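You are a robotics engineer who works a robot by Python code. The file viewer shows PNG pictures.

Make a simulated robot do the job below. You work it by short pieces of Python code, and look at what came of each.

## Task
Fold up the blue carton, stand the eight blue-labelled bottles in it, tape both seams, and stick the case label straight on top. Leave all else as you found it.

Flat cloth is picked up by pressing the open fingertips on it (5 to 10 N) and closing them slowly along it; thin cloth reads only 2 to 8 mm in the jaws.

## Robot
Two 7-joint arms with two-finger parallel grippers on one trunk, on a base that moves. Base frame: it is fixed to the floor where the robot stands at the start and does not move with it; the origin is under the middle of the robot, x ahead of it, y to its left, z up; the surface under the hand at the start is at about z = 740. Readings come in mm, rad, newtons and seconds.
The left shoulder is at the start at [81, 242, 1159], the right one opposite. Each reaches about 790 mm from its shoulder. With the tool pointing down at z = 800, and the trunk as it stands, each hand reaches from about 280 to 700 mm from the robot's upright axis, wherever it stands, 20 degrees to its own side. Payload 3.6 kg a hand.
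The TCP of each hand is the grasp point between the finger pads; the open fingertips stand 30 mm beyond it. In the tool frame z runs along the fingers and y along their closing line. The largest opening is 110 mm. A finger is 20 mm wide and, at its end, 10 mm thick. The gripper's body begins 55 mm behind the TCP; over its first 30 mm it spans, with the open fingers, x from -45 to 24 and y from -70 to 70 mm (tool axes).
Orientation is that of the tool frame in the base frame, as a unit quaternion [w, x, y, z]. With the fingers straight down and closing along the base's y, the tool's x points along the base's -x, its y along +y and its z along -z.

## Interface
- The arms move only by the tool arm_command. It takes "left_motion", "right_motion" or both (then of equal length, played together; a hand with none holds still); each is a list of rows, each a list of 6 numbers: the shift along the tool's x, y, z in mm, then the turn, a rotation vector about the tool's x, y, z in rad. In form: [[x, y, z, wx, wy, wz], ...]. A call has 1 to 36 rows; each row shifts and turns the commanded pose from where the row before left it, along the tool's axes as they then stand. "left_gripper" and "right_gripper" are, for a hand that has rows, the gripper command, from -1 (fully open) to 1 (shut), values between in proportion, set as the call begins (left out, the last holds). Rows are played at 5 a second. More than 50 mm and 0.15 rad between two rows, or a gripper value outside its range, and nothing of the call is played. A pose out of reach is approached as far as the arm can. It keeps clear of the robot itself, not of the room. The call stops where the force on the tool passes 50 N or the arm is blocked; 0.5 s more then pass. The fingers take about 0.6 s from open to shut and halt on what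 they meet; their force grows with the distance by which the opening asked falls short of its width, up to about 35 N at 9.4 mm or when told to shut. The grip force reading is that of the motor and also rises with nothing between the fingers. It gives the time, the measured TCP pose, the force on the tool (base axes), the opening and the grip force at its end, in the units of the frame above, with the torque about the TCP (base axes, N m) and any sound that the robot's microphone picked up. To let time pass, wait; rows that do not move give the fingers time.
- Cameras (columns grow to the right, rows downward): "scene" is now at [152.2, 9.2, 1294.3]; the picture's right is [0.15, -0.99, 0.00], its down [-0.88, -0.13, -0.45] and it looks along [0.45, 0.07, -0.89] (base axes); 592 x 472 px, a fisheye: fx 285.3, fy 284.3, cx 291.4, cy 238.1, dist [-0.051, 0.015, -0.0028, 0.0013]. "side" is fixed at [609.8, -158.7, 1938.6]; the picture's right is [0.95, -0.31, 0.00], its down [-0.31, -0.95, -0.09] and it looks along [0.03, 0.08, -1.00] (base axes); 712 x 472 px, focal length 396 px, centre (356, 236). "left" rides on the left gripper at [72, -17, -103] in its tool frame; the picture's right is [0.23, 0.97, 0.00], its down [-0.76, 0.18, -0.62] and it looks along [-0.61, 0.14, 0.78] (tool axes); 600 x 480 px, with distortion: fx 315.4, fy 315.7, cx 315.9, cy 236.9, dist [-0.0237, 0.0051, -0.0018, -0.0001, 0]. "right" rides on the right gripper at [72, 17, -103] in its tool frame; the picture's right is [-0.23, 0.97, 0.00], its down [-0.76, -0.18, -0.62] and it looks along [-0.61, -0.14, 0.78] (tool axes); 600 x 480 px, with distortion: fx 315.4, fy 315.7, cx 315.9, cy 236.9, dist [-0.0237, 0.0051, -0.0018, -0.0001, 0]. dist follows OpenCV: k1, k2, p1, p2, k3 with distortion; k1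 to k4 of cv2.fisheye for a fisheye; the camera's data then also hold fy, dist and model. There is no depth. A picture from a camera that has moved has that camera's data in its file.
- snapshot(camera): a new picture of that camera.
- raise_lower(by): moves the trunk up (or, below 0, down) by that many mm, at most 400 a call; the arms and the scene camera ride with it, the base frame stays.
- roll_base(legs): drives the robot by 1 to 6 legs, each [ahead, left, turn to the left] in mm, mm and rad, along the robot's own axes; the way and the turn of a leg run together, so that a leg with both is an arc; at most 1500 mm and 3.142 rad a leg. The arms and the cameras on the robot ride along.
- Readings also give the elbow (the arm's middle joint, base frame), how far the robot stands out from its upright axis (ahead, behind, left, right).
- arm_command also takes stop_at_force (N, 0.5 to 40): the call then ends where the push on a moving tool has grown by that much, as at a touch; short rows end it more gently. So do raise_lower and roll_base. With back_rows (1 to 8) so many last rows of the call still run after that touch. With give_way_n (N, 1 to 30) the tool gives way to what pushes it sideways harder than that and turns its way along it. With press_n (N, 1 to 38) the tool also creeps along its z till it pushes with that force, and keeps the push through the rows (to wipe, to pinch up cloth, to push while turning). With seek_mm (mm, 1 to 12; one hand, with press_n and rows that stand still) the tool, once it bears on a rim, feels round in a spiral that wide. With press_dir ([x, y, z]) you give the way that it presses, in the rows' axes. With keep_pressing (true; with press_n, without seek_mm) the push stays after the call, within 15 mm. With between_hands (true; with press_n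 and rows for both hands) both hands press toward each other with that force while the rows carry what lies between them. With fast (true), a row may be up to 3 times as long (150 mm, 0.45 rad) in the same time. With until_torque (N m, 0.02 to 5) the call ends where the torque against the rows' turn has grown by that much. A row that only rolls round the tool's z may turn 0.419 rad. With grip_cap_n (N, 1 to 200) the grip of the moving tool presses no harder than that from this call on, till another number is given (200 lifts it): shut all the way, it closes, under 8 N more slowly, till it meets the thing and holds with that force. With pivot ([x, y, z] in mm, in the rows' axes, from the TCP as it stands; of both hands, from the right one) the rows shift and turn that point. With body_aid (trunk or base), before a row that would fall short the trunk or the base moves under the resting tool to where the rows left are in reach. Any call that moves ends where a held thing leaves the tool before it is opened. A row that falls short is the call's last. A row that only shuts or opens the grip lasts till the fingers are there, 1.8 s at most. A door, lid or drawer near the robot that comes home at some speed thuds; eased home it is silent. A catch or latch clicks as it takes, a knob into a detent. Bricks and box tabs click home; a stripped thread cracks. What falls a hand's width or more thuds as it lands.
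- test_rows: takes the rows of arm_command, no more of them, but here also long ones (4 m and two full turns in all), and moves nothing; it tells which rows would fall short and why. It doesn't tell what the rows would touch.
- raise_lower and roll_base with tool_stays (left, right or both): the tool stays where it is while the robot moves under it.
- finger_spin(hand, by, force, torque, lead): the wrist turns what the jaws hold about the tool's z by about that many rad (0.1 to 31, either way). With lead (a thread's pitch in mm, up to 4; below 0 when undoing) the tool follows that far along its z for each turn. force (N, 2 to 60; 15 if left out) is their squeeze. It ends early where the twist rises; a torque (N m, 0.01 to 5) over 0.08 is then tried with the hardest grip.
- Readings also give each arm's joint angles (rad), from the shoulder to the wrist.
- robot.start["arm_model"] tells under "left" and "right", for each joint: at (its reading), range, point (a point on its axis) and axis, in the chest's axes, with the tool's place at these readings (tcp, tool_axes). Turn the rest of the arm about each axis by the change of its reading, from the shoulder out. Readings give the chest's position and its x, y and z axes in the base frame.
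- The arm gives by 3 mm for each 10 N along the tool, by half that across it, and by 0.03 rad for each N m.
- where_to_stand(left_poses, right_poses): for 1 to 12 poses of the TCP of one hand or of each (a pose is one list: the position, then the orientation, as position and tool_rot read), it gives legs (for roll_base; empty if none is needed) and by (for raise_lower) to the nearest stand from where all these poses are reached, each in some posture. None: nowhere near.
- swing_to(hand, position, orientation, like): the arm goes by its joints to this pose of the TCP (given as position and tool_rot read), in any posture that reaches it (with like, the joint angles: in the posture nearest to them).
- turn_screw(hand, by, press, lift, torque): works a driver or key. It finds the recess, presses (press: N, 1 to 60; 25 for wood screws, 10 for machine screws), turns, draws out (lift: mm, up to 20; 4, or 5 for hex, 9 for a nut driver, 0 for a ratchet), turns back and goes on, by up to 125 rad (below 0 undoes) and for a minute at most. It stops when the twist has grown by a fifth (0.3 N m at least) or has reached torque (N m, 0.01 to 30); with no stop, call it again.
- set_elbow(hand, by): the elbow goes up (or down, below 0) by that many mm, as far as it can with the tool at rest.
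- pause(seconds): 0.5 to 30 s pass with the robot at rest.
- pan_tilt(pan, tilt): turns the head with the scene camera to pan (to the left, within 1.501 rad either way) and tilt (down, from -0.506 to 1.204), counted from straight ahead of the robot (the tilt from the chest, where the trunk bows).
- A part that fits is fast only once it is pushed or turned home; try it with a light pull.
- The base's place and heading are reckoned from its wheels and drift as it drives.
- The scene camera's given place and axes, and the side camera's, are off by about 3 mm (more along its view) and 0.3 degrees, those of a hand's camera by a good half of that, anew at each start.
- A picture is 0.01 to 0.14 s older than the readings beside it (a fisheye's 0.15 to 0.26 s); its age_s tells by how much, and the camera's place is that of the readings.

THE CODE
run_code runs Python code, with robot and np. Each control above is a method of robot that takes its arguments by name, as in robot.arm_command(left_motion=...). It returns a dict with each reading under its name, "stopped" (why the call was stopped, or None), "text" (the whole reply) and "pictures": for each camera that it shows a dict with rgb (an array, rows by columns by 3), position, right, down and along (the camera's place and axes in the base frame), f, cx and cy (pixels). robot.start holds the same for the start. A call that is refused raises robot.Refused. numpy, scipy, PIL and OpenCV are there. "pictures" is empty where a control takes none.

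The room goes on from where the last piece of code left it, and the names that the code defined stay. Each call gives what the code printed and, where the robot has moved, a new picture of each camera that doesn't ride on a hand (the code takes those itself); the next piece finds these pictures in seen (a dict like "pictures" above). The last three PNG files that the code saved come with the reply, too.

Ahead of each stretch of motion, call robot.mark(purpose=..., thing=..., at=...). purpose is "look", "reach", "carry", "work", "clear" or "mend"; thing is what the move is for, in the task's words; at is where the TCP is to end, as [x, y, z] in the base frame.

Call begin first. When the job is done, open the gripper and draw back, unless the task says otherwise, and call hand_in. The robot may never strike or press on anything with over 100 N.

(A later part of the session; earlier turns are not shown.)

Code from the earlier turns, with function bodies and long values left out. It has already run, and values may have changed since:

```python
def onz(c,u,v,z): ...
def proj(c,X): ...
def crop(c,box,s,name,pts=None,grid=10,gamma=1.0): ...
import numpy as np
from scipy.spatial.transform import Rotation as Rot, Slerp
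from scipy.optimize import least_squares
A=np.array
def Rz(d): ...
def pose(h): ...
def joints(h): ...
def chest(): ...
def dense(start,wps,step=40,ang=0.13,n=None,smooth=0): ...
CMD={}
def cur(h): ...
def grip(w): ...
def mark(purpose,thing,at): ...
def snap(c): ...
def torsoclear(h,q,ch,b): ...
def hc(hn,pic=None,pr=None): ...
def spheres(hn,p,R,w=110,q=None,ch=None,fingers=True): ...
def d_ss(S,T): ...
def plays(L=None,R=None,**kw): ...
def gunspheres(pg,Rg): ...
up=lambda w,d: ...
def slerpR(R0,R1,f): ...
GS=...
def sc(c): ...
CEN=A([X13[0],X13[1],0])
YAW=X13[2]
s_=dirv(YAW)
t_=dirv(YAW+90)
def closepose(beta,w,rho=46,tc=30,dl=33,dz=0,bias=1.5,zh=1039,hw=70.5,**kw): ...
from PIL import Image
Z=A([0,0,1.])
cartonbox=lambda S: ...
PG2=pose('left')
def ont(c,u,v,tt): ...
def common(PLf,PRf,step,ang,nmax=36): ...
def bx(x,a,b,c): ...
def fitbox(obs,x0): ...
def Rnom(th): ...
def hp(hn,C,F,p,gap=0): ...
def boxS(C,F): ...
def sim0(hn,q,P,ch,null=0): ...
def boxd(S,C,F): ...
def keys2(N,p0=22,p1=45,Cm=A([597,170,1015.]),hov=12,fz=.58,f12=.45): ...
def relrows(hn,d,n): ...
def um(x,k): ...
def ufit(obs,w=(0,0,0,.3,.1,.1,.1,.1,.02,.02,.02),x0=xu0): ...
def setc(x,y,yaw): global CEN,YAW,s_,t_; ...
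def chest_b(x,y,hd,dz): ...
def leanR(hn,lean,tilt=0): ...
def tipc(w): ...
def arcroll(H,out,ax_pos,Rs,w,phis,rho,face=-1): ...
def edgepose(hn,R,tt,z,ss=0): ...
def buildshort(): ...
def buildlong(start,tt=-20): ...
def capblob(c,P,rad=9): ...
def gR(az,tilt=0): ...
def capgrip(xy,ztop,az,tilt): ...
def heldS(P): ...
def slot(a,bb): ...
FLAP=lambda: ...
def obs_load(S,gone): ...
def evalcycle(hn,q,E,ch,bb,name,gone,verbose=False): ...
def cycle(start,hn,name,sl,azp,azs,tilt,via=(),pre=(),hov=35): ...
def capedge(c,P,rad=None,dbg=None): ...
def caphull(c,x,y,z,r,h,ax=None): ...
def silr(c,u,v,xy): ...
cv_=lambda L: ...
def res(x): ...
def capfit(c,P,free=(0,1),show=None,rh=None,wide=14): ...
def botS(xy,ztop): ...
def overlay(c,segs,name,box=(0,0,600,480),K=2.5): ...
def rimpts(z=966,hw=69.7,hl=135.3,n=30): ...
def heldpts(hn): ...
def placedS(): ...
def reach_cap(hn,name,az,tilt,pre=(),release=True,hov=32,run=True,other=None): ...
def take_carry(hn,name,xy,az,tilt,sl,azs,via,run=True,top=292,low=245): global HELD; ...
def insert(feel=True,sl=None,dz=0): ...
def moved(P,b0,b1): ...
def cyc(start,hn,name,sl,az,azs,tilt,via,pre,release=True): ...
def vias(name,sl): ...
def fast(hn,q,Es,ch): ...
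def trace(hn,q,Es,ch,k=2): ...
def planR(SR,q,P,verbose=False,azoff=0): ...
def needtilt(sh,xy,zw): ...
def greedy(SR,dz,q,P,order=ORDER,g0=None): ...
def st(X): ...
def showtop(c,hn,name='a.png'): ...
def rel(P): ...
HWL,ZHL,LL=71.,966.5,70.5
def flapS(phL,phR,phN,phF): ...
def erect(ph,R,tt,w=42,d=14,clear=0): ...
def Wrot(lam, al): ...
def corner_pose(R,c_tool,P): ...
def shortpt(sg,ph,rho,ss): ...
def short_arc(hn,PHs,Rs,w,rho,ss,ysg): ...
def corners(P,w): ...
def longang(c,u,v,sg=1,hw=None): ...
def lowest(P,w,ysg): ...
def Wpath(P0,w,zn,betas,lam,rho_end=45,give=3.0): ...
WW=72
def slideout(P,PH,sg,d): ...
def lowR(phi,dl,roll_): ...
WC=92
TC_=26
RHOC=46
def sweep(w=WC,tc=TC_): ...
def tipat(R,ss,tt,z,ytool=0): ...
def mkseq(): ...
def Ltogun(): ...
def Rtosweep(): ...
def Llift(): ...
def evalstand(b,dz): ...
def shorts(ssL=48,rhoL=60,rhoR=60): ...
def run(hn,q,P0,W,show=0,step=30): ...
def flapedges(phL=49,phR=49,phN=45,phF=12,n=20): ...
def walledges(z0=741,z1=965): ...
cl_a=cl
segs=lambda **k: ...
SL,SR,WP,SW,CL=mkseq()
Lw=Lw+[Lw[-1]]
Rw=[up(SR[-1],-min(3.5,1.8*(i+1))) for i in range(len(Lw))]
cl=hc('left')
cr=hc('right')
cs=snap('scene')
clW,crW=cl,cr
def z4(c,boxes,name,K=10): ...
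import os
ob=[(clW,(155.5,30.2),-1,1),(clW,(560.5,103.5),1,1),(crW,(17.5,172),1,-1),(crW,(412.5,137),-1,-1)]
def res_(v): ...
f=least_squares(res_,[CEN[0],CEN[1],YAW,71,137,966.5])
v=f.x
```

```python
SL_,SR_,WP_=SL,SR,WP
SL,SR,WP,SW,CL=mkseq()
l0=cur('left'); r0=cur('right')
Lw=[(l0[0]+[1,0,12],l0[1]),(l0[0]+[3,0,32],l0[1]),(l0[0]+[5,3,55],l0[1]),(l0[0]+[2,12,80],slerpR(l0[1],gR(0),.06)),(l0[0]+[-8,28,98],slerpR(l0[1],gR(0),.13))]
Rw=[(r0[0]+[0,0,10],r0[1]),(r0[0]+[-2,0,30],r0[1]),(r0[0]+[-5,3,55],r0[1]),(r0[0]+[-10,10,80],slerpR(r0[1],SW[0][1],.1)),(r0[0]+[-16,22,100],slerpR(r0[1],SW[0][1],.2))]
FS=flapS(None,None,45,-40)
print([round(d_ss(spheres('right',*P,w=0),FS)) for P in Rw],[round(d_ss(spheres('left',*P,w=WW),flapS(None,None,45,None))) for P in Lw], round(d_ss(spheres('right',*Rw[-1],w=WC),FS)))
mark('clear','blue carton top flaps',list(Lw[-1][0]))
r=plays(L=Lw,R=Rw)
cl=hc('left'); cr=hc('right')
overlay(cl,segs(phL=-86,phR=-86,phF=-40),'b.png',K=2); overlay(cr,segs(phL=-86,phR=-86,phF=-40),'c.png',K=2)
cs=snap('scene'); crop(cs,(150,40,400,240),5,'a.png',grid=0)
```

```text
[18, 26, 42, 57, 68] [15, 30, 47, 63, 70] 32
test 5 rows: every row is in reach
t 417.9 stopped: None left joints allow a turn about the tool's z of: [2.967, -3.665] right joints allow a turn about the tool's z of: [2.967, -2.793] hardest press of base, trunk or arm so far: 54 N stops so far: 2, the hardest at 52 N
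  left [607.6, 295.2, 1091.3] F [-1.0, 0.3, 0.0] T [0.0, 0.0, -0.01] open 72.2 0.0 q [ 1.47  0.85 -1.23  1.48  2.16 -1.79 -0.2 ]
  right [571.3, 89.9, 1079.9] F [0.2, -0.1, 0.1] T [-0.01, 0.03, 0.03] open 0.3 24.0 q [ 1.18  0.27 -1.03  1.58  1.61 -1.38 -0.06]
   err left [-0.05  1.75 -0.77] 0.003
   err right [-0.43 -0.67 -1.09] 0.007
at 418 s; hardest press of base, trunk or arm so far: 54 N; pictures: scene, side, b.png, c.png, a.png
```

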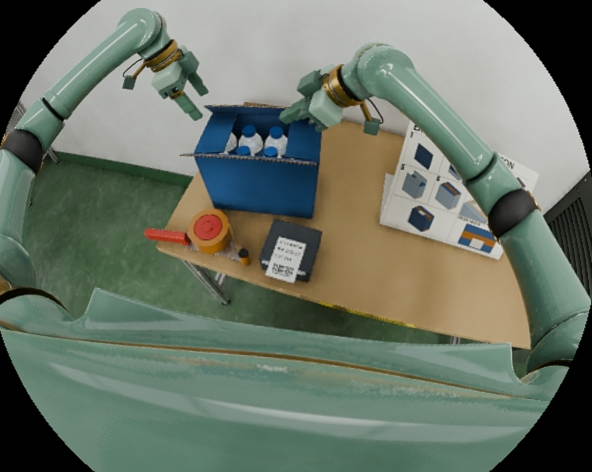

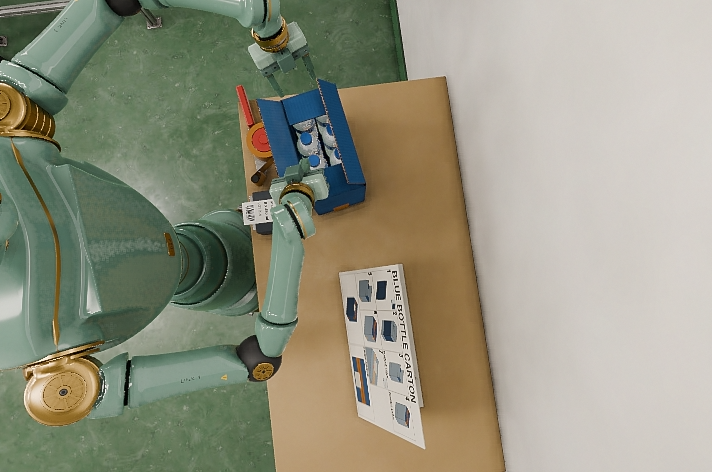

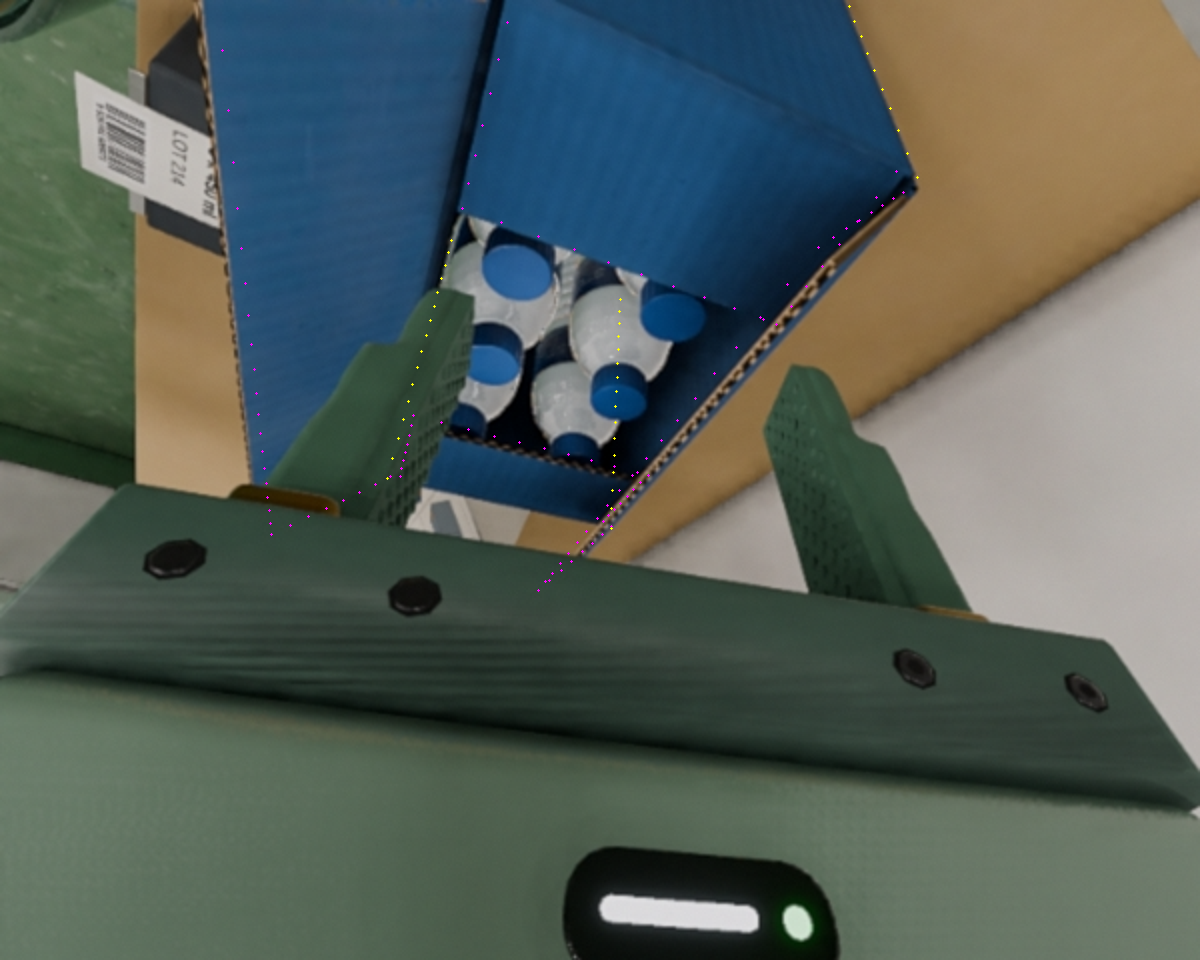

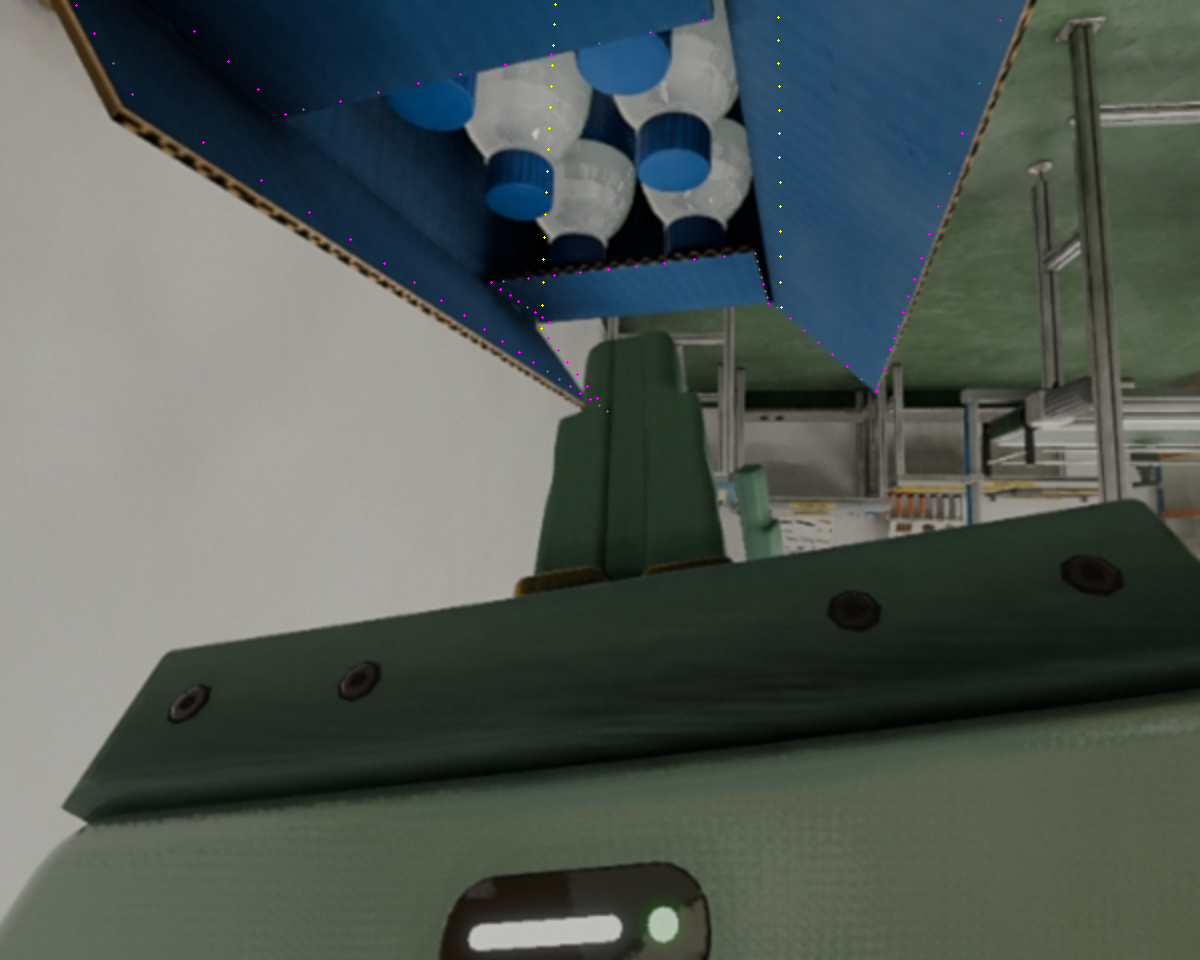

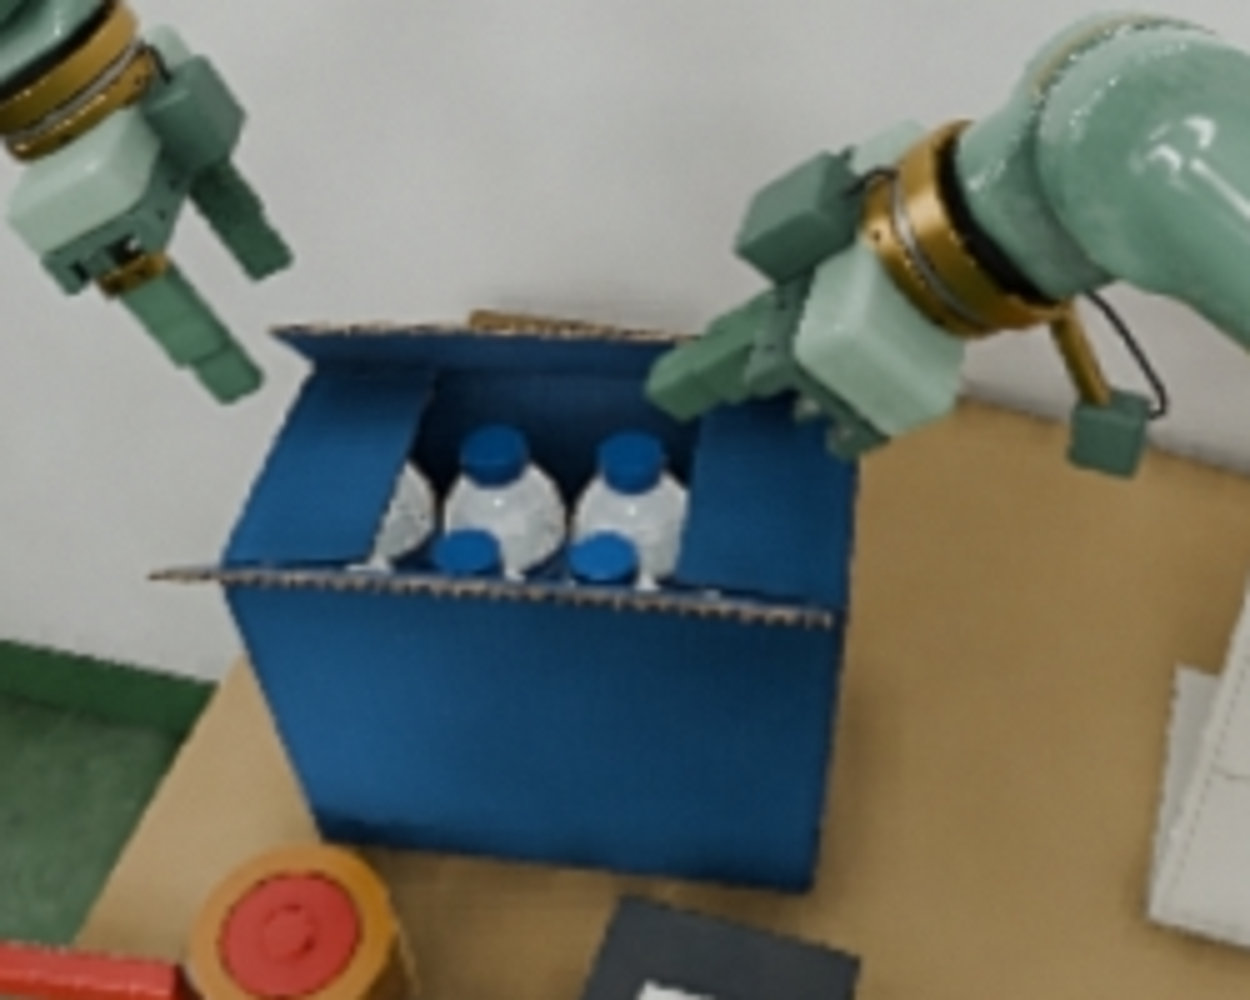

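```python
print(longang(cr,58,57),longang(cr,280,197),'near',longang(cr,514,3,-1))
HWL=72.; ZHL=966.
print(GS.round()[:60],len(GS))
def gunpts(pg,Rg):
    a=np.linspace(0,2*np.pi,40); P=[[65+54*np.cos(x),106+54*np.sin(x),24] for x in a]+[[65+3*np.cos(x),106+3*np.sin(x),30] for x in a[::4]]+[[11.5*np.cos(x),11.5*np.sin(x),26] for x in a[::2]]
    P+=[[36.5+b_*11,h,24] for b_ in(-1,1) for h in np.arange(150,255,5)]
    return A(P)@Rg.T+pg
overlay(cl_a,[(gunpts(A([404,182,768.]),np.eye(3)),(255,0,255))],'b.png',box=(100,0,400,120),K=4)
overlay(cs,[(gunpts(A([404,182,768.]),np.eye(3)),(255,0,255))],'a.png',box=(130,190,280,280),K=8)
```

```text
[(-36.0, -132.8), (100.0, -66.4)] [(-34.8, 77.2), (97.8, 329.8)] near [(52.9, -98.0), (85.4, -54.2)]
[[  0.   0. -15.  12.]
 [  0.   0.   0.  12.]
 [  0.   0.  15.  12.]
 [ 20.  16. -17.   8.]
 [ 20.  16.   0.   8.]
 [ 20.  16.  17.   8.]
 [ 90. 106.   0.  32.]
 [ 83. 124.   0.  32.]
 [ 65. 131.   0.  32.]
 [ 47. 124.   0.  32.]
 [ 40. 106.   0.  32.]
 [ 47.  88.   0.  32.]
 [ 65.  81.   0.  32.]
 [ 83.  88.   0.  32.]
 [ 25.  45.   0.  24.]
 [ 36. 185.   4.  18.]
 [ 36. 215.   4.  18.]
 [ 36. 245.   4.  18.]
 [ 36. 280.   4.  18.]] 19
at 418 s; hardest press of base, trunk or arm so far: 54 N; pictures: b.png, a.png
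```

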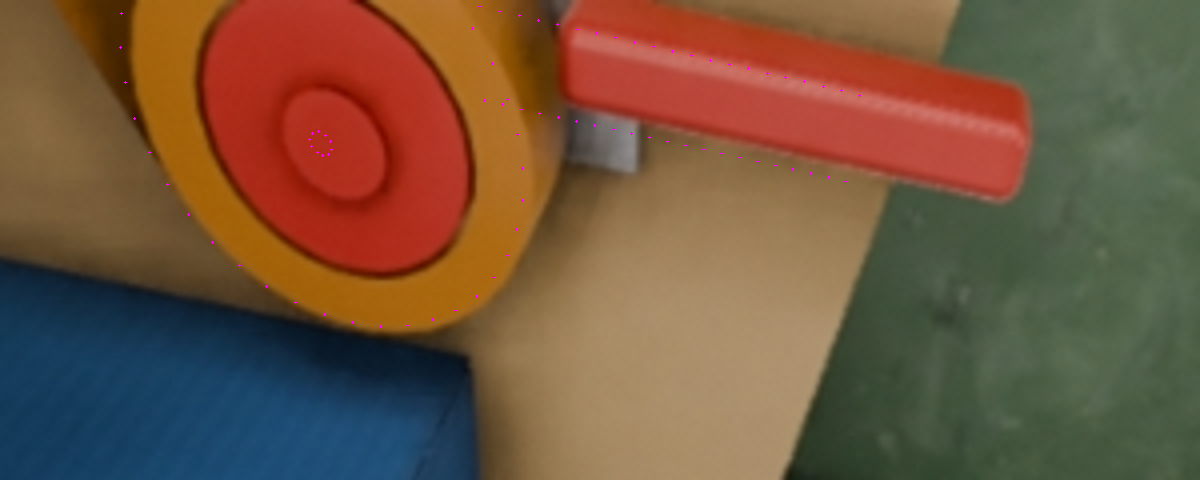

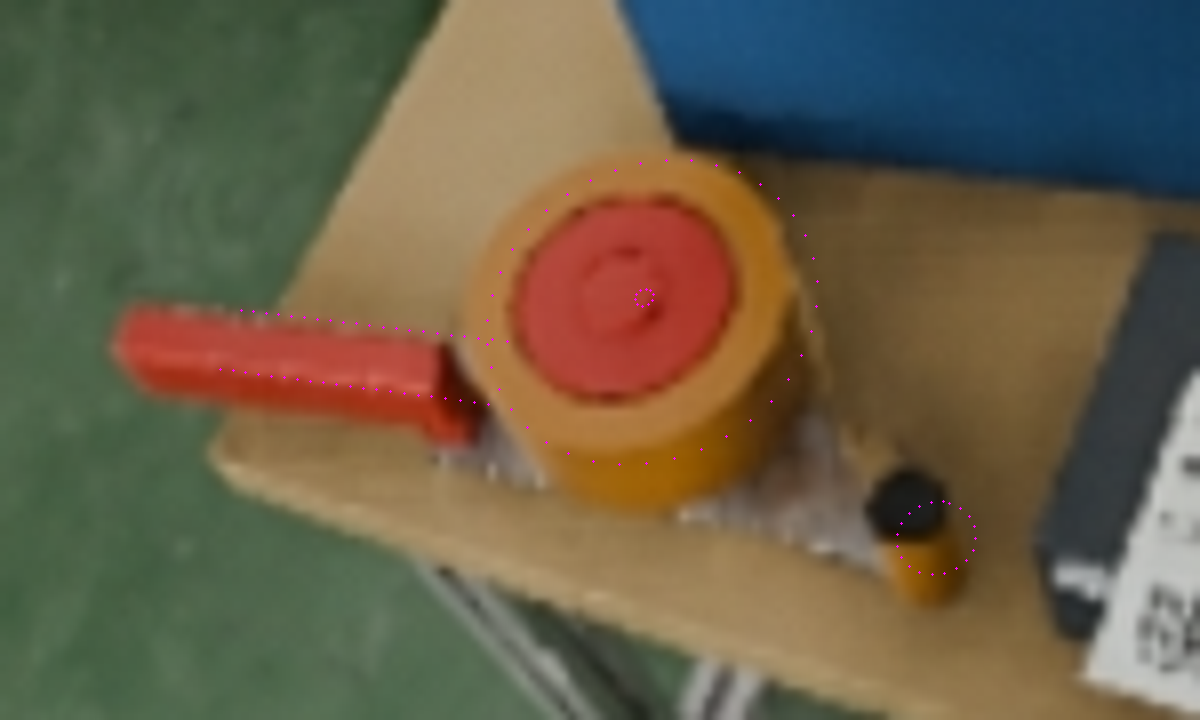

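```python
def sweep(w=WC,tc=TC_):
    H=CEN-s_*HWL+Z*ZHL; C=A([[x,y,30] for x in(-9.5,9.5) for y in(w/2,w/2+9.5)])
    Pe=closepose(52,w,rho=RHOC+1,tc=tc,zh=ZHL,hw=HWL,bias=0); ce=Pe[0]+Pe[1]@C.mean(0); tn=(ce-CEN)@t_
    phe=np.degrees(np.arctan2(Pe[1][:,2]@t_,Pe[1][:,2]@s_)); out=[]
    for g in[64,50,40,28,16,4,-8,-18,-26,-32,-37,-42]:
        R=lowR(np.interp(g,[-42,-30,0,62],[phe+8,phe+12,52,46]),33,np.interp(g,[-42,-37,-32,-26,-18,62],[0,-7,-14,-19,-21,-21]))
        a=np.radians(g); d=-s_*np.sin(a)+Z*np.cos(a); n=s_*np.cos(a)+Z*np.sin(a); W=C@R.T; c=W.mean(0)
        p=H+d*np.interp(g,[-45,0],[51,54])-c+t_*tn; p=p+n*(-2-((p+W-H)@n).max()); out.append((g,(p,R)))
    return out
SL,SR,WP,SW,CL=mkseq()
def fingerflap(P,w,ysg,sg,ph):
    """least distance of a finger (box) over a long flap's outer face, and the tip's distance to the box"""
    a=np.radians(ph); H=CEN+s_*sg*HWL+Z*ZHL; d=s_*sg*np.sin(a)+Z*np.cos(a)
    X=A([H+d*r+t_*tt for r in np.arange(0,LL+.1,1.5) for tt in np.arange(-133,133,2.)]); Lc=(X-P[0])@P[1]
    e=np.abs(Lc-[0,ysg*(w/2+4.75),-12.5])-[9.5,4.75,42.5]; return round(float(np.linalg.norm(np.maximum(e,0),axis=1).min()+min(e.max(1).min(),0)-2),1)
for g,P in sweep(): print(g,corners(P,WC)[2:].tolist(),'near',fingerflap(P,WC,1,-1,min(g,47)),'farF-near',fingerflap(P,WC,-1,-1,min(g,47)),'farF-far',fingerflap(P,WC,-1,1,-35.5), 'far pushed to',next(b for b in range(35,100) if fingerflap(P,WC,-1,1,-b)>-.5))
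for P in CL: print(corners(P,WC)[2:].tolist(),[next((b for b in range(35,100) if fingerflap(P,WC,y,sg,-b)>-.5),None) for y,sg in((1,-1),(-1,1))])
```

```text
64 [[-41.0, 5.0, 1003.0], [-131.0, 61.0, 970.0]] near 15.6 farF-near 39.2 farF-far 68.4 far pushed to 35
50 [[-35.0, 7.0, 1016.0], [-126.0, 61.0, 983.0]] near 2.8 farF-near 52.6 farF-far 62.8 far pushed to 35
40 [[-28.0, 8.0, 1025.0], [-120.0, 61.0, 991.0]] near 0.2 farF-near 55.9 farF-far 57.2 far pushed to 35
28 [[-18.0, 10.0, 1033.0], [-111.0, 61.0, 1000.0]] near 0.1 farF-near 55.4 farF-far 48.3 far pushed to 35
16 [[-6.0, 12.0, 1040.0], [-100.0, 61.0, 1007.0]] near 0.1 farF-near 55.6 farF-far 38.6 far pushed to 35
4 [[8.0, 13.0, 1044.0], [-87.0, 61.0, 1011.0]] near 0.1 farF-near 56.4 farF-far 29.2 far pushed to 35
-8 [[21.0, 17.0, 1044.0], [-76.0, 61.0, 1011.0]] near 0.0 farF-near 57.0 farF-far 21.4 far pushed to 35
-18 [[31.0, 20.0, 1043.0], [-67.0, 60.0, 1010.0]] near 0.0 farF-near 57.4 farF-far 16.9 far pushed to 35
-26 [[38.0, 21.0, 1038.0], [-61.0, 61.0, 1008.0]] near 0.1 farF-near 56.3 farF-far 10.3 far pushed to 35
-32 [[42.0, 16.0, 1028.0], [-57.0, 61.0, 1006.0]] near 0.0 farF-near 50.9 farF-far 1.9 far pushed to 35
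-37 [[42.0, 6.0, 1015.0], [-54.0, 62.0, 1004.0]] near 0.1 farF-near 40.4 farF-far -4.9 far pushed to 41
-42 [[40.0, -2.0, 1001.0], [-51.0, 63.0, 1001.0]] near 0.2 farF-near 28.7 farF-far -6.7 far pushed to 51
[[40.0, -13.0, 994.0], [-40.0, 64.0, 994.0]] [56, 56]
[[36.0, -17.0, 988.0], [-36.0, 68.0, 988.0]] [65, 64]
[[33.0, -19.0, 982.0], [-32.0, 71.0, 982.0]] [73, 35]
[[31.0, -21.0, 975.0], [-29.0, 72.0, 975.0]] [82, 35]
[[30.0, -22.0, 968.0], [-28.0, 73.0, 968.0]] [90, 35]
[[30.0, -22.0, 963.0], [-27.0, 74.0, 963.0]] [97, 35]
at 418 s; hardest press of base, trunk or arm so far: 54 N; pictures: none, as the robot has not moved
```

```python
PG3=(PG2[0]+[0,4,0],PG2[1]); PGa=(PG3[0]-PG3[1][:,2]*75,PG3[1])
r0=cur('right'); l0=cur('left')
Ra=dense(r0,[(A([535,150,1090.]),slerpR(r0[1],SW[0][1],.6)),(SW[0][0]+[-16,-8,48],SW[0][1]),SW[0]],n=9,smooth=20)
Rall=Ra+SW[1:]+CL[:2]
La=dense(l0,[(A([520,400,1070.]),slerpR(l0[1],gR(0),.85)),(A([455,445,950.]),slerpR(gR(0),PGa[1],.6)),PGa],n=len(Rall)+2,smooth=50)
Rall=Rall+[CL[2],CL[3]]
print(len(Rall),len(La))
ch=chest(); bb=(50.4,39.9,-.018)
oR=sim0('right',joints('right'),Rall,ch); oL=sim0('left',joints('left'),La,ch)
FS=flapS(None,None,47,-35.5); SG2=gunspheres(A([404,186,768.]),np.eye(3))
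for i in range(len(Rall)):
    SRr=spheres('right',*Rall[i],w=WC,q=oR[i][0],ch=ch); SLl=spheres('left',*La[i],w=70,q=oL[i][0],ch=ch)
    pr=(r0,l0) if i==0 else (Rall[i-1],La[i-1])
    print(i,Rall[i][0].round(),oR[i][0].round(2),round(torsoclear('right',oR[i][0],ch,bb)),'fl',round(d_ss(SRr,FS)),'| L',La[i][0].round(),round(oL[i][1],1),'fl',round(d_ss(SLl,FS)),'gun',round(d_ss(SLl,SG2)),'LR',round(d_ss(SRr,SLl)),'ang',[round(float(np.linalg.norm(Rot.from_matrix(a[1].T@b_[1]).as_rotvec())),2) for a,b_ in zip(pr,(Rall[i],La[i]))])
print(oL[-1][0])
```

```text
24 24
0 [ 562.  106. 1083.] [ 1.16  0.25 -1.04  1.64  1.48 -1.34  0.05] 171 fl 33 | L [ 598.  305. 1090.] 0.0 fl 41 gun 265 LR 141 ang [0.07, 0.13]
1 [ 553.  121. 1086.] [ 1.14  0.23 -1.07  1.7   1.35 -1.32  0.18] 159 fl 33 | L [ 589.  316. 1087.] 0.0 fl 46 gun 262 LR 131 ang [0.07, 0.13]
2 [ 544.  136. 1088.] [ 1.12  0.2  -1.09  1.75  1.22 -1.33  0.31] 145 fl 34 | L [ 580.  327. 1085.] 0.0 fl 54 gun 259 LR 122 ang [0.07, 0.13]
3 [ 534.  151. 1086.] [ 1.09  0.16 -1.11  1.78  1.09 -1.34  0.43] 129 fl 32 | L [ 571.  338. 1083.] 0.0 fl 48 gun 257 LR 113 ang [0.07, 0.13]
4 [ 525.  166. 1077.] [ 1.05  0.11 -1.14  1.8   0.94 -1.35  0.53] 111 fl 25 | L [ 561.  350. 1080.] 0.0 fl 44 gun 254 LR 105 ang [0.07, 0.13]
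5 [ 517.  179. 1065.] [ 0.99  0.07 -1.17  1.8   0.79 -1.36  0.61] 93 fl 17 | L [ 552.  361. 1078.] 0.0 fl 42 gun 252 LR 100 ang [0.07, 0.13]
6 [ 516.  188. 1049.] [ 0.95  0.04 -1.19  1.77  0.69 -1.33  0.64] 82 fl 10 | L [ 543.  372. 1076.] 0.0 fl 42 gun 250 LR 101 ang [0.04, 0.13]
7 [ 521.  193. 1030.] [ 0.94  0.04 -1.21  1.71  0.64 -1.26  0.62] 81 fl 7 | L [ 534.  384. 1073.] 0.0 fl 46 gun 248 LR 108 ang [0.0, 0.13]
8 [ 527.  196. 1010.] [ 0.92  0.03 -1.23  1.65  0.6  -1.18  0.59] 82 fl 14 | L [ 525.  394. 1070.] 0.0 fl 49 gun 245 LR 119 ang [0.0, 0.13]
9 [ 533.  197. 1023.] [ 0.96  0.03 -1.22  1.65  0.65 -1.18  0.57] 90 fl 5 | L [ 516.  402. 1062.] 0.0 fl 51 gun 239 LR 116 ang [0.02, 0.13]
10 [ 539.  197. 1032.] [ 0.99  0.03 -1.21  1.63  0.7  -1.17  0.54] 97 fl -4 | L [ 509.  407. 1050.] 0.0 fl 52 gun 229 LR 115 ang [0.02, 0.13]
11 [ 549.  198. 1040.] [ 1.02  0.03 -1.21  1.6   0.75 -1.14  0.49] 107 fl -4 | L [ 502.  412. 1037.] 0.0 fl 53 gun 218 LR 116 ang [0.02, 0.13]
12 [ 561.  198. 1047.] [ 1.06  0.03 -1.2   1.56  0.8  -1.1   0.44] 117 fl 7 | L [ 495.  417. 1025.] 0.0 fl 55 gun 204 LR 122 ang [0.02, 0.13]
13 [ 574.  199. 1051.] [ 1.09  0.03 -1.2   1.5   0.85 -1.06  0.37] 124 fl 5 | L [ 488.  422. 1012.] 0.0 fl 61 gun 189 LR 132 ang [0.02, 0.13]
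14 [ 587.  200. 1051.] [ 1.13  0.02 -1.2   1.43  0.92 -0.99  0.27] 131 fl 5 | L [481. 427. 999.] 0.0 fl 69 gun 174 LR 145 ang [0.04, 0.13]
15 [ 597.  201. 1050.] [ 1.15  0.02 -1.21  1.37  0.99 -0.93  0.16] 137 fl 10 | L [475. 431. 986.] 0.0 fl 78 gun 160 LR 157 ang [0.04, 0.13]
16 [ 604.  200. 1047.] [ 1.16  0.01 -1.21  1.32  1.06 -0.89  0.1 ] 139 fl 12 | L [468. 436. 973.] 0.0 fl 89 gun 147 LR 170 ang [0.03, 0.13]
17 [ 609.  198. 1041.] [ 1.15  0.01 -1.19  1.29  1.07 -0.88  0.14] 137 fl 5 | L [461. 441. 960.] 0.0 fl 100 gun 135 LR 181 ang [0.09, 0.13]
18 [ 611.  194. 1034.] [ 1.11  0.   -1.16  1.29  1.01 -0.89  0.28] 133 fl -4 | L [455. 443. 944.] 0.0 fl 107 gun 120 LR 190 ang [0.14, 0.13]
19 [ 612.  190. 1026.] [ 1.07 -0.   -1.13  1.3   0.95 -0.91  0.42] 128 fl -14 | L [452. 441. 925.] 0.0 fl 106 gun 104 LR 197 ang [0.14, 0.13]
20 [ 616.  187. 1019.] [ 1.02 -0.03 -1.11  1.33  0.75 -0.98  0.64] 117 fl -23 | L [449. 438. 905.] 0.0 fl 98 gun 86 LR 196 ang [0.14, 0.13]
21 [ 614.  188. 1013.] [ 0.97 -0.07 -1.09  1.33  0.6  -1.04  0.78] 104 fl -15 | L [447. 435. 884.] 0.0 fl 95 gun 68 LR 192 ang [0.1, 0.13]
22 [ 614.  189. 1006.] [ 0.94 -0.1  -1.08  1.32  0.5  -1.09  0.88] 94 fl -6 | L [444. 432. 863.] 0.0 fl 96 gun 52 LR 191 ang [0.08, 0.13]
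23 [613. 190. 999.] [ 0.92 -0.13 -1.07  1.3   0.43 -1.11  0.94] 88 fl 1 | L [441. 429. 843.] 0.0 fl 102 gun 39 LR 192 ang [0.05, 0.13]
[ 1.1   1.24 -1.7   1.44  2.48 -1.02  1.63]
at 418 s; hardest press of base, trunk or arm so far: 54 N; pictures: none, as the robot has not moved
```

```python
Ra=dense(r0,[(A([533,150,1092.]),slerpR(r0[1],SW[0][1],.6)),(SW[0][0]+[-19,-8,48],SW[0][1]),SW[0]],n=12,smooth=20)
Rall=Ra+SW[1:10]
La=dense(l0,[(A([520,400,1070.]),slerpR(l0[1],gR(0),.85)),(A([455,445,950.]),slerpR(gR(0),PGa[1],.6)),PGa],n=22,smooth=50); Rall=Rall+[Rall[-1]]
print(len(Rall),len(La),min(d_ss(spheres('right',*a,w=WC),spheres('left',*b_,w=70)) for a,b_ in zip(Rall,La)))
mark('work','blue carton near long top flap; tape gun',list(Rall[-1][0]))
r=plays(L=La,R=Rall,rg=grip(WC),lg=grip(70))
cl=hc('left'); cr=hc('right')
overlay(cl,[(gunpts(A([404,186,768.]),np.eye(3)),(255,0,255))],'b.png',K=2); overlay(cr,segs(phL=-86,phR=-86,phF=-35.5,phN=-32),'c.png',K=2)
cs=snap('scene'); crop(cs,(120,40,400,290),4,'a.png',grid=0)
```

```text
22 22 117.67579400946875
test 22 rows: every row is in reach
t 422.9 stopped: None left joints allow a turn about the tool's z of: [4.887, -1.571] right joints allow a turn about the tool's z of: [2.618, -6.109] hardest press of base, trunk or arm so far: 54 N stops so far: 2, the hardest at 52 N
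  left [441.8, 431.5, 841.5] F [0.2, -0.1, 0.2] T [0.03, -0.02, -0.02] open 70.1 0.1 q [ 1.06  1.24 -1.67  1.43  2.48 -1.03  1.62]
  right [605.7, 199.0, 1042.6] F [-5.9, 2.1, 2.2] T [0.09, 0.29, 0.2] open 92.1 3.1 q [ 1.12 -0.   -1.16  1.29  1.08 -0.9   0.11]
   err left [ 0.33  2.03 -1.05] 0.003
   err right [-3.72  1.07  1.46] 0.012
at 423 s; hardest press of base, trunk or arm so far: 54 N; pictures: scene, side, b.png, c.png, a.png
```

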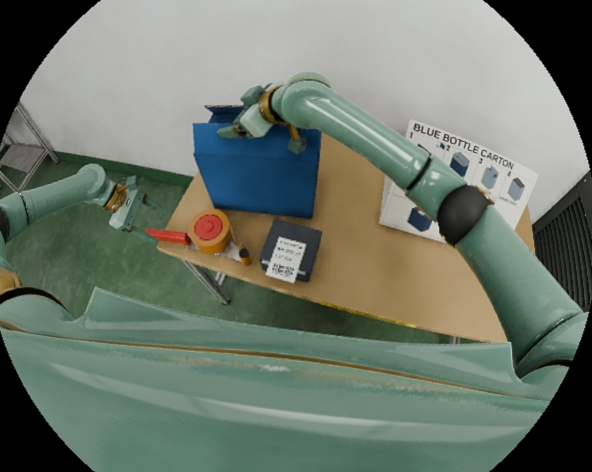

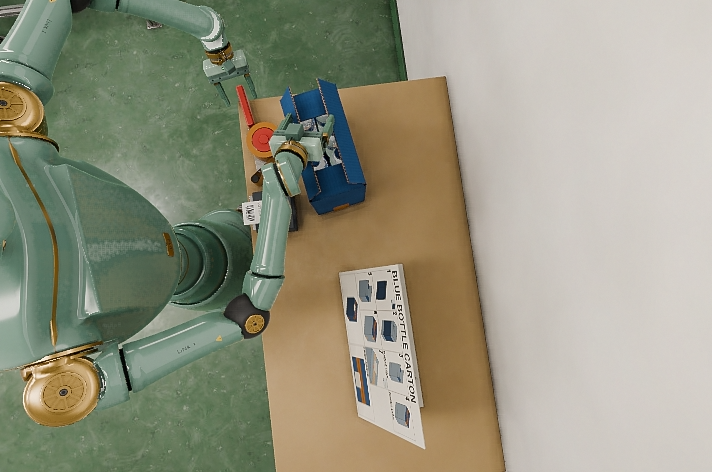

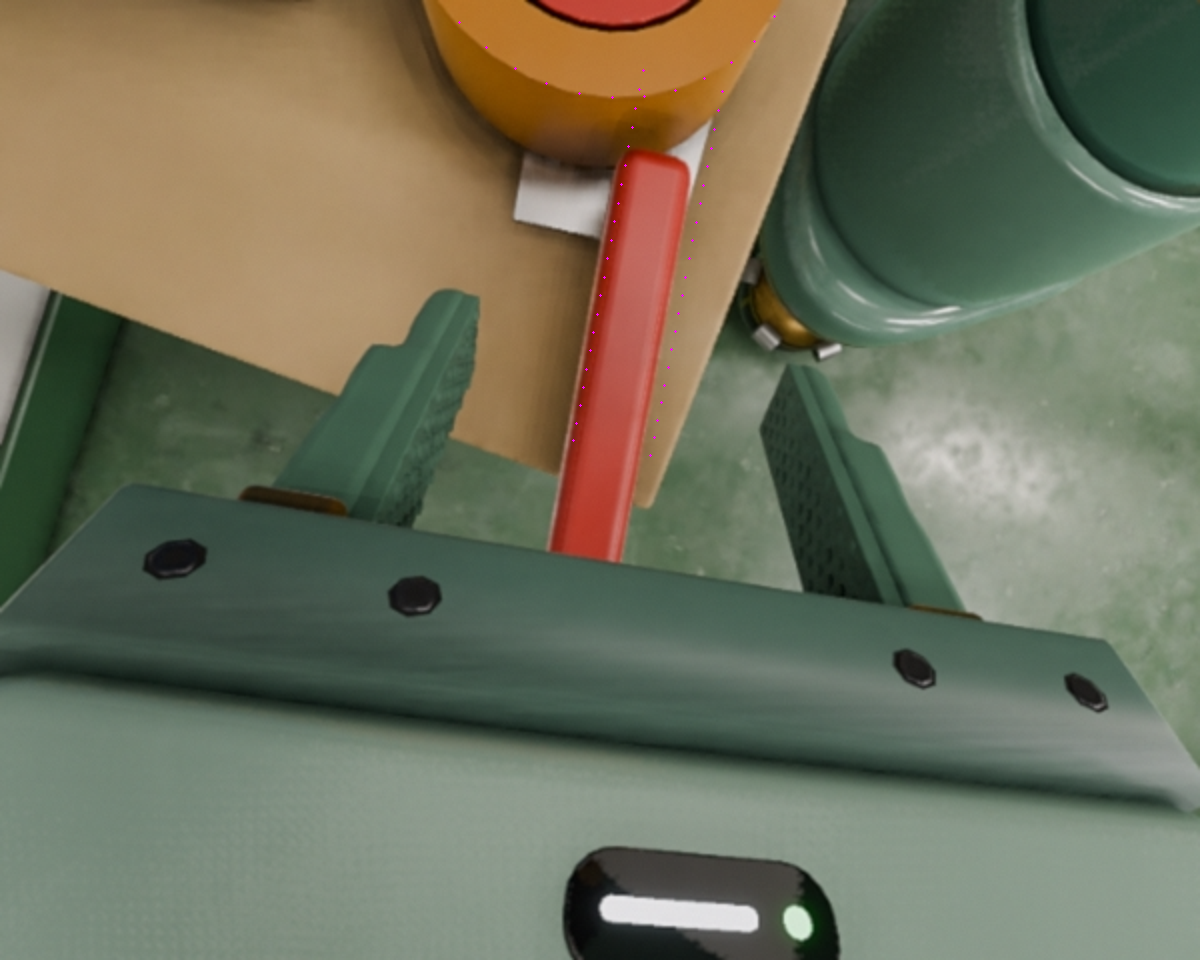

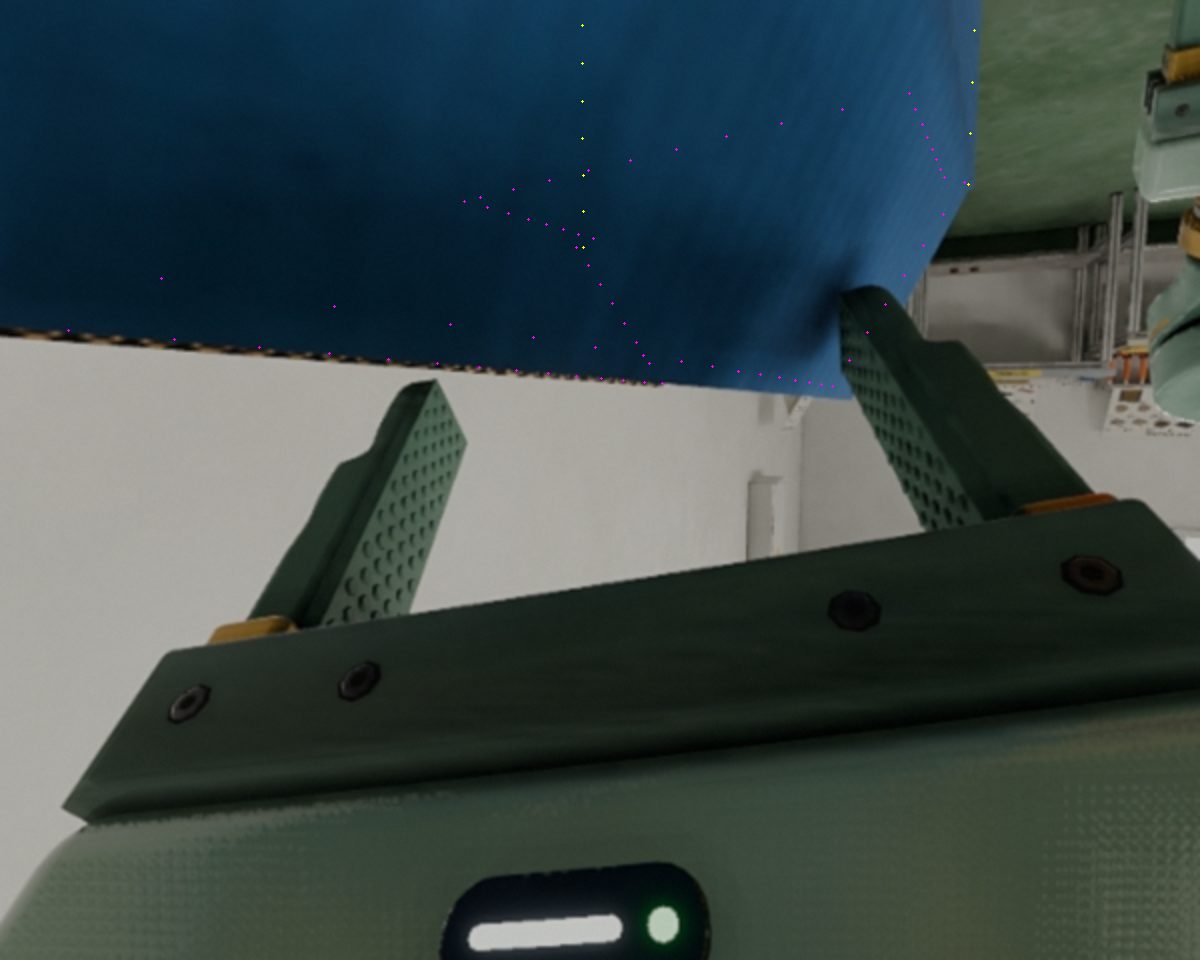

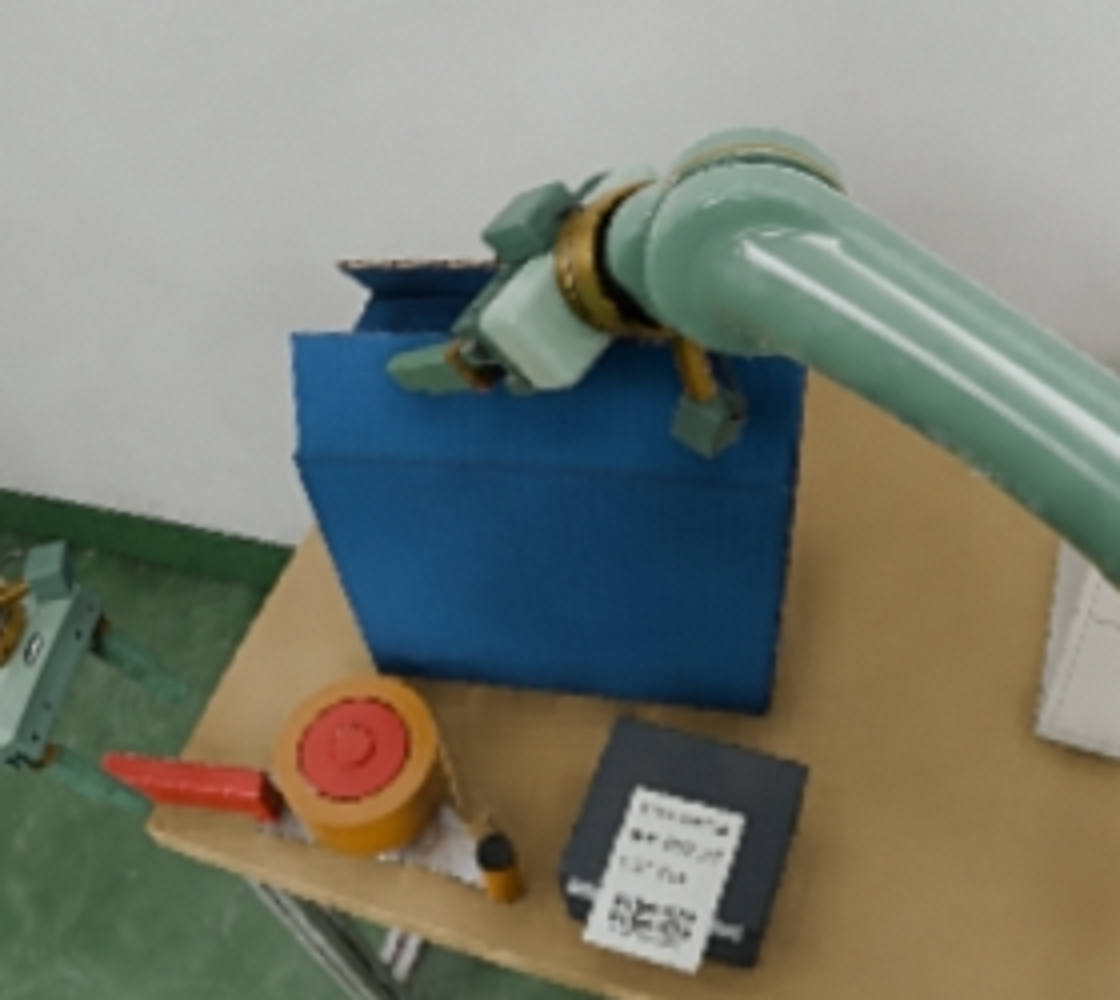

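```python
for z in(786,790):
    E=[[onz(cl,u/2-.25,v/2-.25,z).round(1) for u,v in e] for e in([(612,190),(553,545)],[(686,200),(622,555)])]
    print(z,E,[(E[0][i][0]+E[1][i][0])/2 for i in(0,1)],[(E[0][i][0]-E[1][i][0]) for i in(0,1)])
print([onz(cl,u/2-.25,v/2-.25,792).round(1) for u,v in((612,95),(517,69),(730,62))], onz(cl,655/2,153/2,786))
print(corners(pose('right'),WC))
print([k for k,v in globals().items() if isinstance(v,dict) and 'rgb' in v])
```

```text
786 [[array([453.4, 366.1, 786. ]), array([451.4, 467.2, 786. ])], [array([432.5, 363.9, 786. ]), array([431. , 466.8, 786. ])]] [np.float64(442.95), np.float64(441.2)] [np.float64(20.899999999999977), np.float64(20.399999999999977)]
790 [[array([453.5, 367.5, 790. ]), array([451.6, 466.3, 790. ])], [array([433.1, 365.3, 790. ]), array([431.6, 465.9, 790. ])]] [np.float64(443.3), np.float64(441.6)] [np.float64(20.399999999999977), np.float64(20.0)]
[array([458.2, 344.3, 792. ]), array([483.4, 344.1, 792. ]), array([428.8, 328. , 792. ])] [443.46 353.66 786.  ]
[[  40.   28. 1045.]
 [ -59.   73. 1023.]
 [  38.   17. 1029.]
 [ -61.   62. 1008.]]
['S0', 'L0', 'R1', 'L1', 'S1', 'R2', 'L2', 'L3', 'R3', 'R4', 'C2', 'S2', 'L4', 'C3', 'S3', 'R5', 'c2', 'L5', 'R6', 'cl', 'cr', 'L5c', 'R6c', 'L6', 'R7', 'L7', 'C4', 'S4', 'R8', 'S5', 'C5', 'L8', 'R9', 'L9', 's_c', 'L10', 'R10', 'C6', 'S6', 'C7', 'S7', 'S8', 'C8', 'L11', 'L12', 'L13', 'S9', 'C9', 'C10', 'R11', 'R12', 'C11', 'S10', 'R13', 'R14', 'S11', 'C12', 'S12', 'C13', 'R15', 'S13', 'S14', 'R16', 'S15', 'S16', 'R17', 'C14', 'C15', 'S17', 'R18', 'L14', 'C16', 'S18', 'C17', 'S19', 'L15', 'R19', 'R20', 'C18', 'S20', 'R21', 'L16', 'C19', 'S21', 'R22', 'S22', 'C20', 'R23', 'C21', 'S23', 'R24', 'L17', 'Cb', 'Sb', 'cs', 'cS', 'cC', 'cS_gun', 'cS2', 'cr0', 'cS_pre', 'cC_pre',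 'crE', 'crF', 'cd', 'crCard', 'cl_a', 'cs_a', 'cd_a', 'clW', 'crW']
at 423 s; hardest press of base, trunk or arm so far: 54 N; pictures: none, as the robot has not moved
```

```python
CMD.pop('left',None)
PG3=(A([442.7,388.4,779.8]),Rz(1.0)@PG2[1])
Rw=[(SW[10][0]+s_*3.5,SW[10][1]),(SW[11][0]+s_*3,SW[11][1]),(CL[0][0]+s_*1.5,CL[0][1])]+CL[1:]+[CL[-1]]
Lw=dense(pose('left'),[PG3],n=len(Rw)-1); Lw=Lw+[Lw[-1]]
mark('work','blue carton long top flaps; tape gun',list(CL[-1][0]))
r=plays(L=Lw,R=Rw,stop_at_force=30)
print(corners(pose('right'),WC))
cl=hc('left'); cr=hc('right')
Image.fromarray(cl['rgb']).resize((1200,960),Image.BICUBIC).save('b.png'); overlay(cr,segs(phL=None,phR=None,phF=-90,phN=-90),'c.png',K=2)
cs=snap('scene'); crop(cs,(120,40,400,290),4,'a.png',grid=0)
```

```text
test 9 rows: every row is in reach
t 427.3 stopped: None left joints allow a turn about the tool's z of: [4.887, -1.745] right joints allow a turn about the tool's z of: [0.698, -5.411] hardest press of base, trunk or arm so far: 54 N stops so far: 2, the hardest at 52 N
  left [443.9, 389.9, 780.7] F [-0.3, 0.9, -1.0] T [-0.03, 0.0, 0.01] open 70.1 0.1 q [ 1.    1.09 -1.73  1.35  2.46 -0.85  1.56]
  right [612.7, 191.6, 994.0] F [0.7, -0.4, 13.1] T [0.14, -0.25, -0.02] open 91.6 0.1 q [ 0.87 -0.15 -1.04  1.29  0.35 -1.11  0.95]
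   err left [1.2 1.5 0.9] 0.005
   err right [-0.9   0.65  7.11] 0.015
[[ 38. -15. 986.]
 [-19.  80. 986.]
 [ 29. -21. 970.]
 [-28.  74. 970.]]
at 427 s; hardest press of base, trunk or arm so far: 54 N; pictures: scene, side, b.png, c.png, a.png
```

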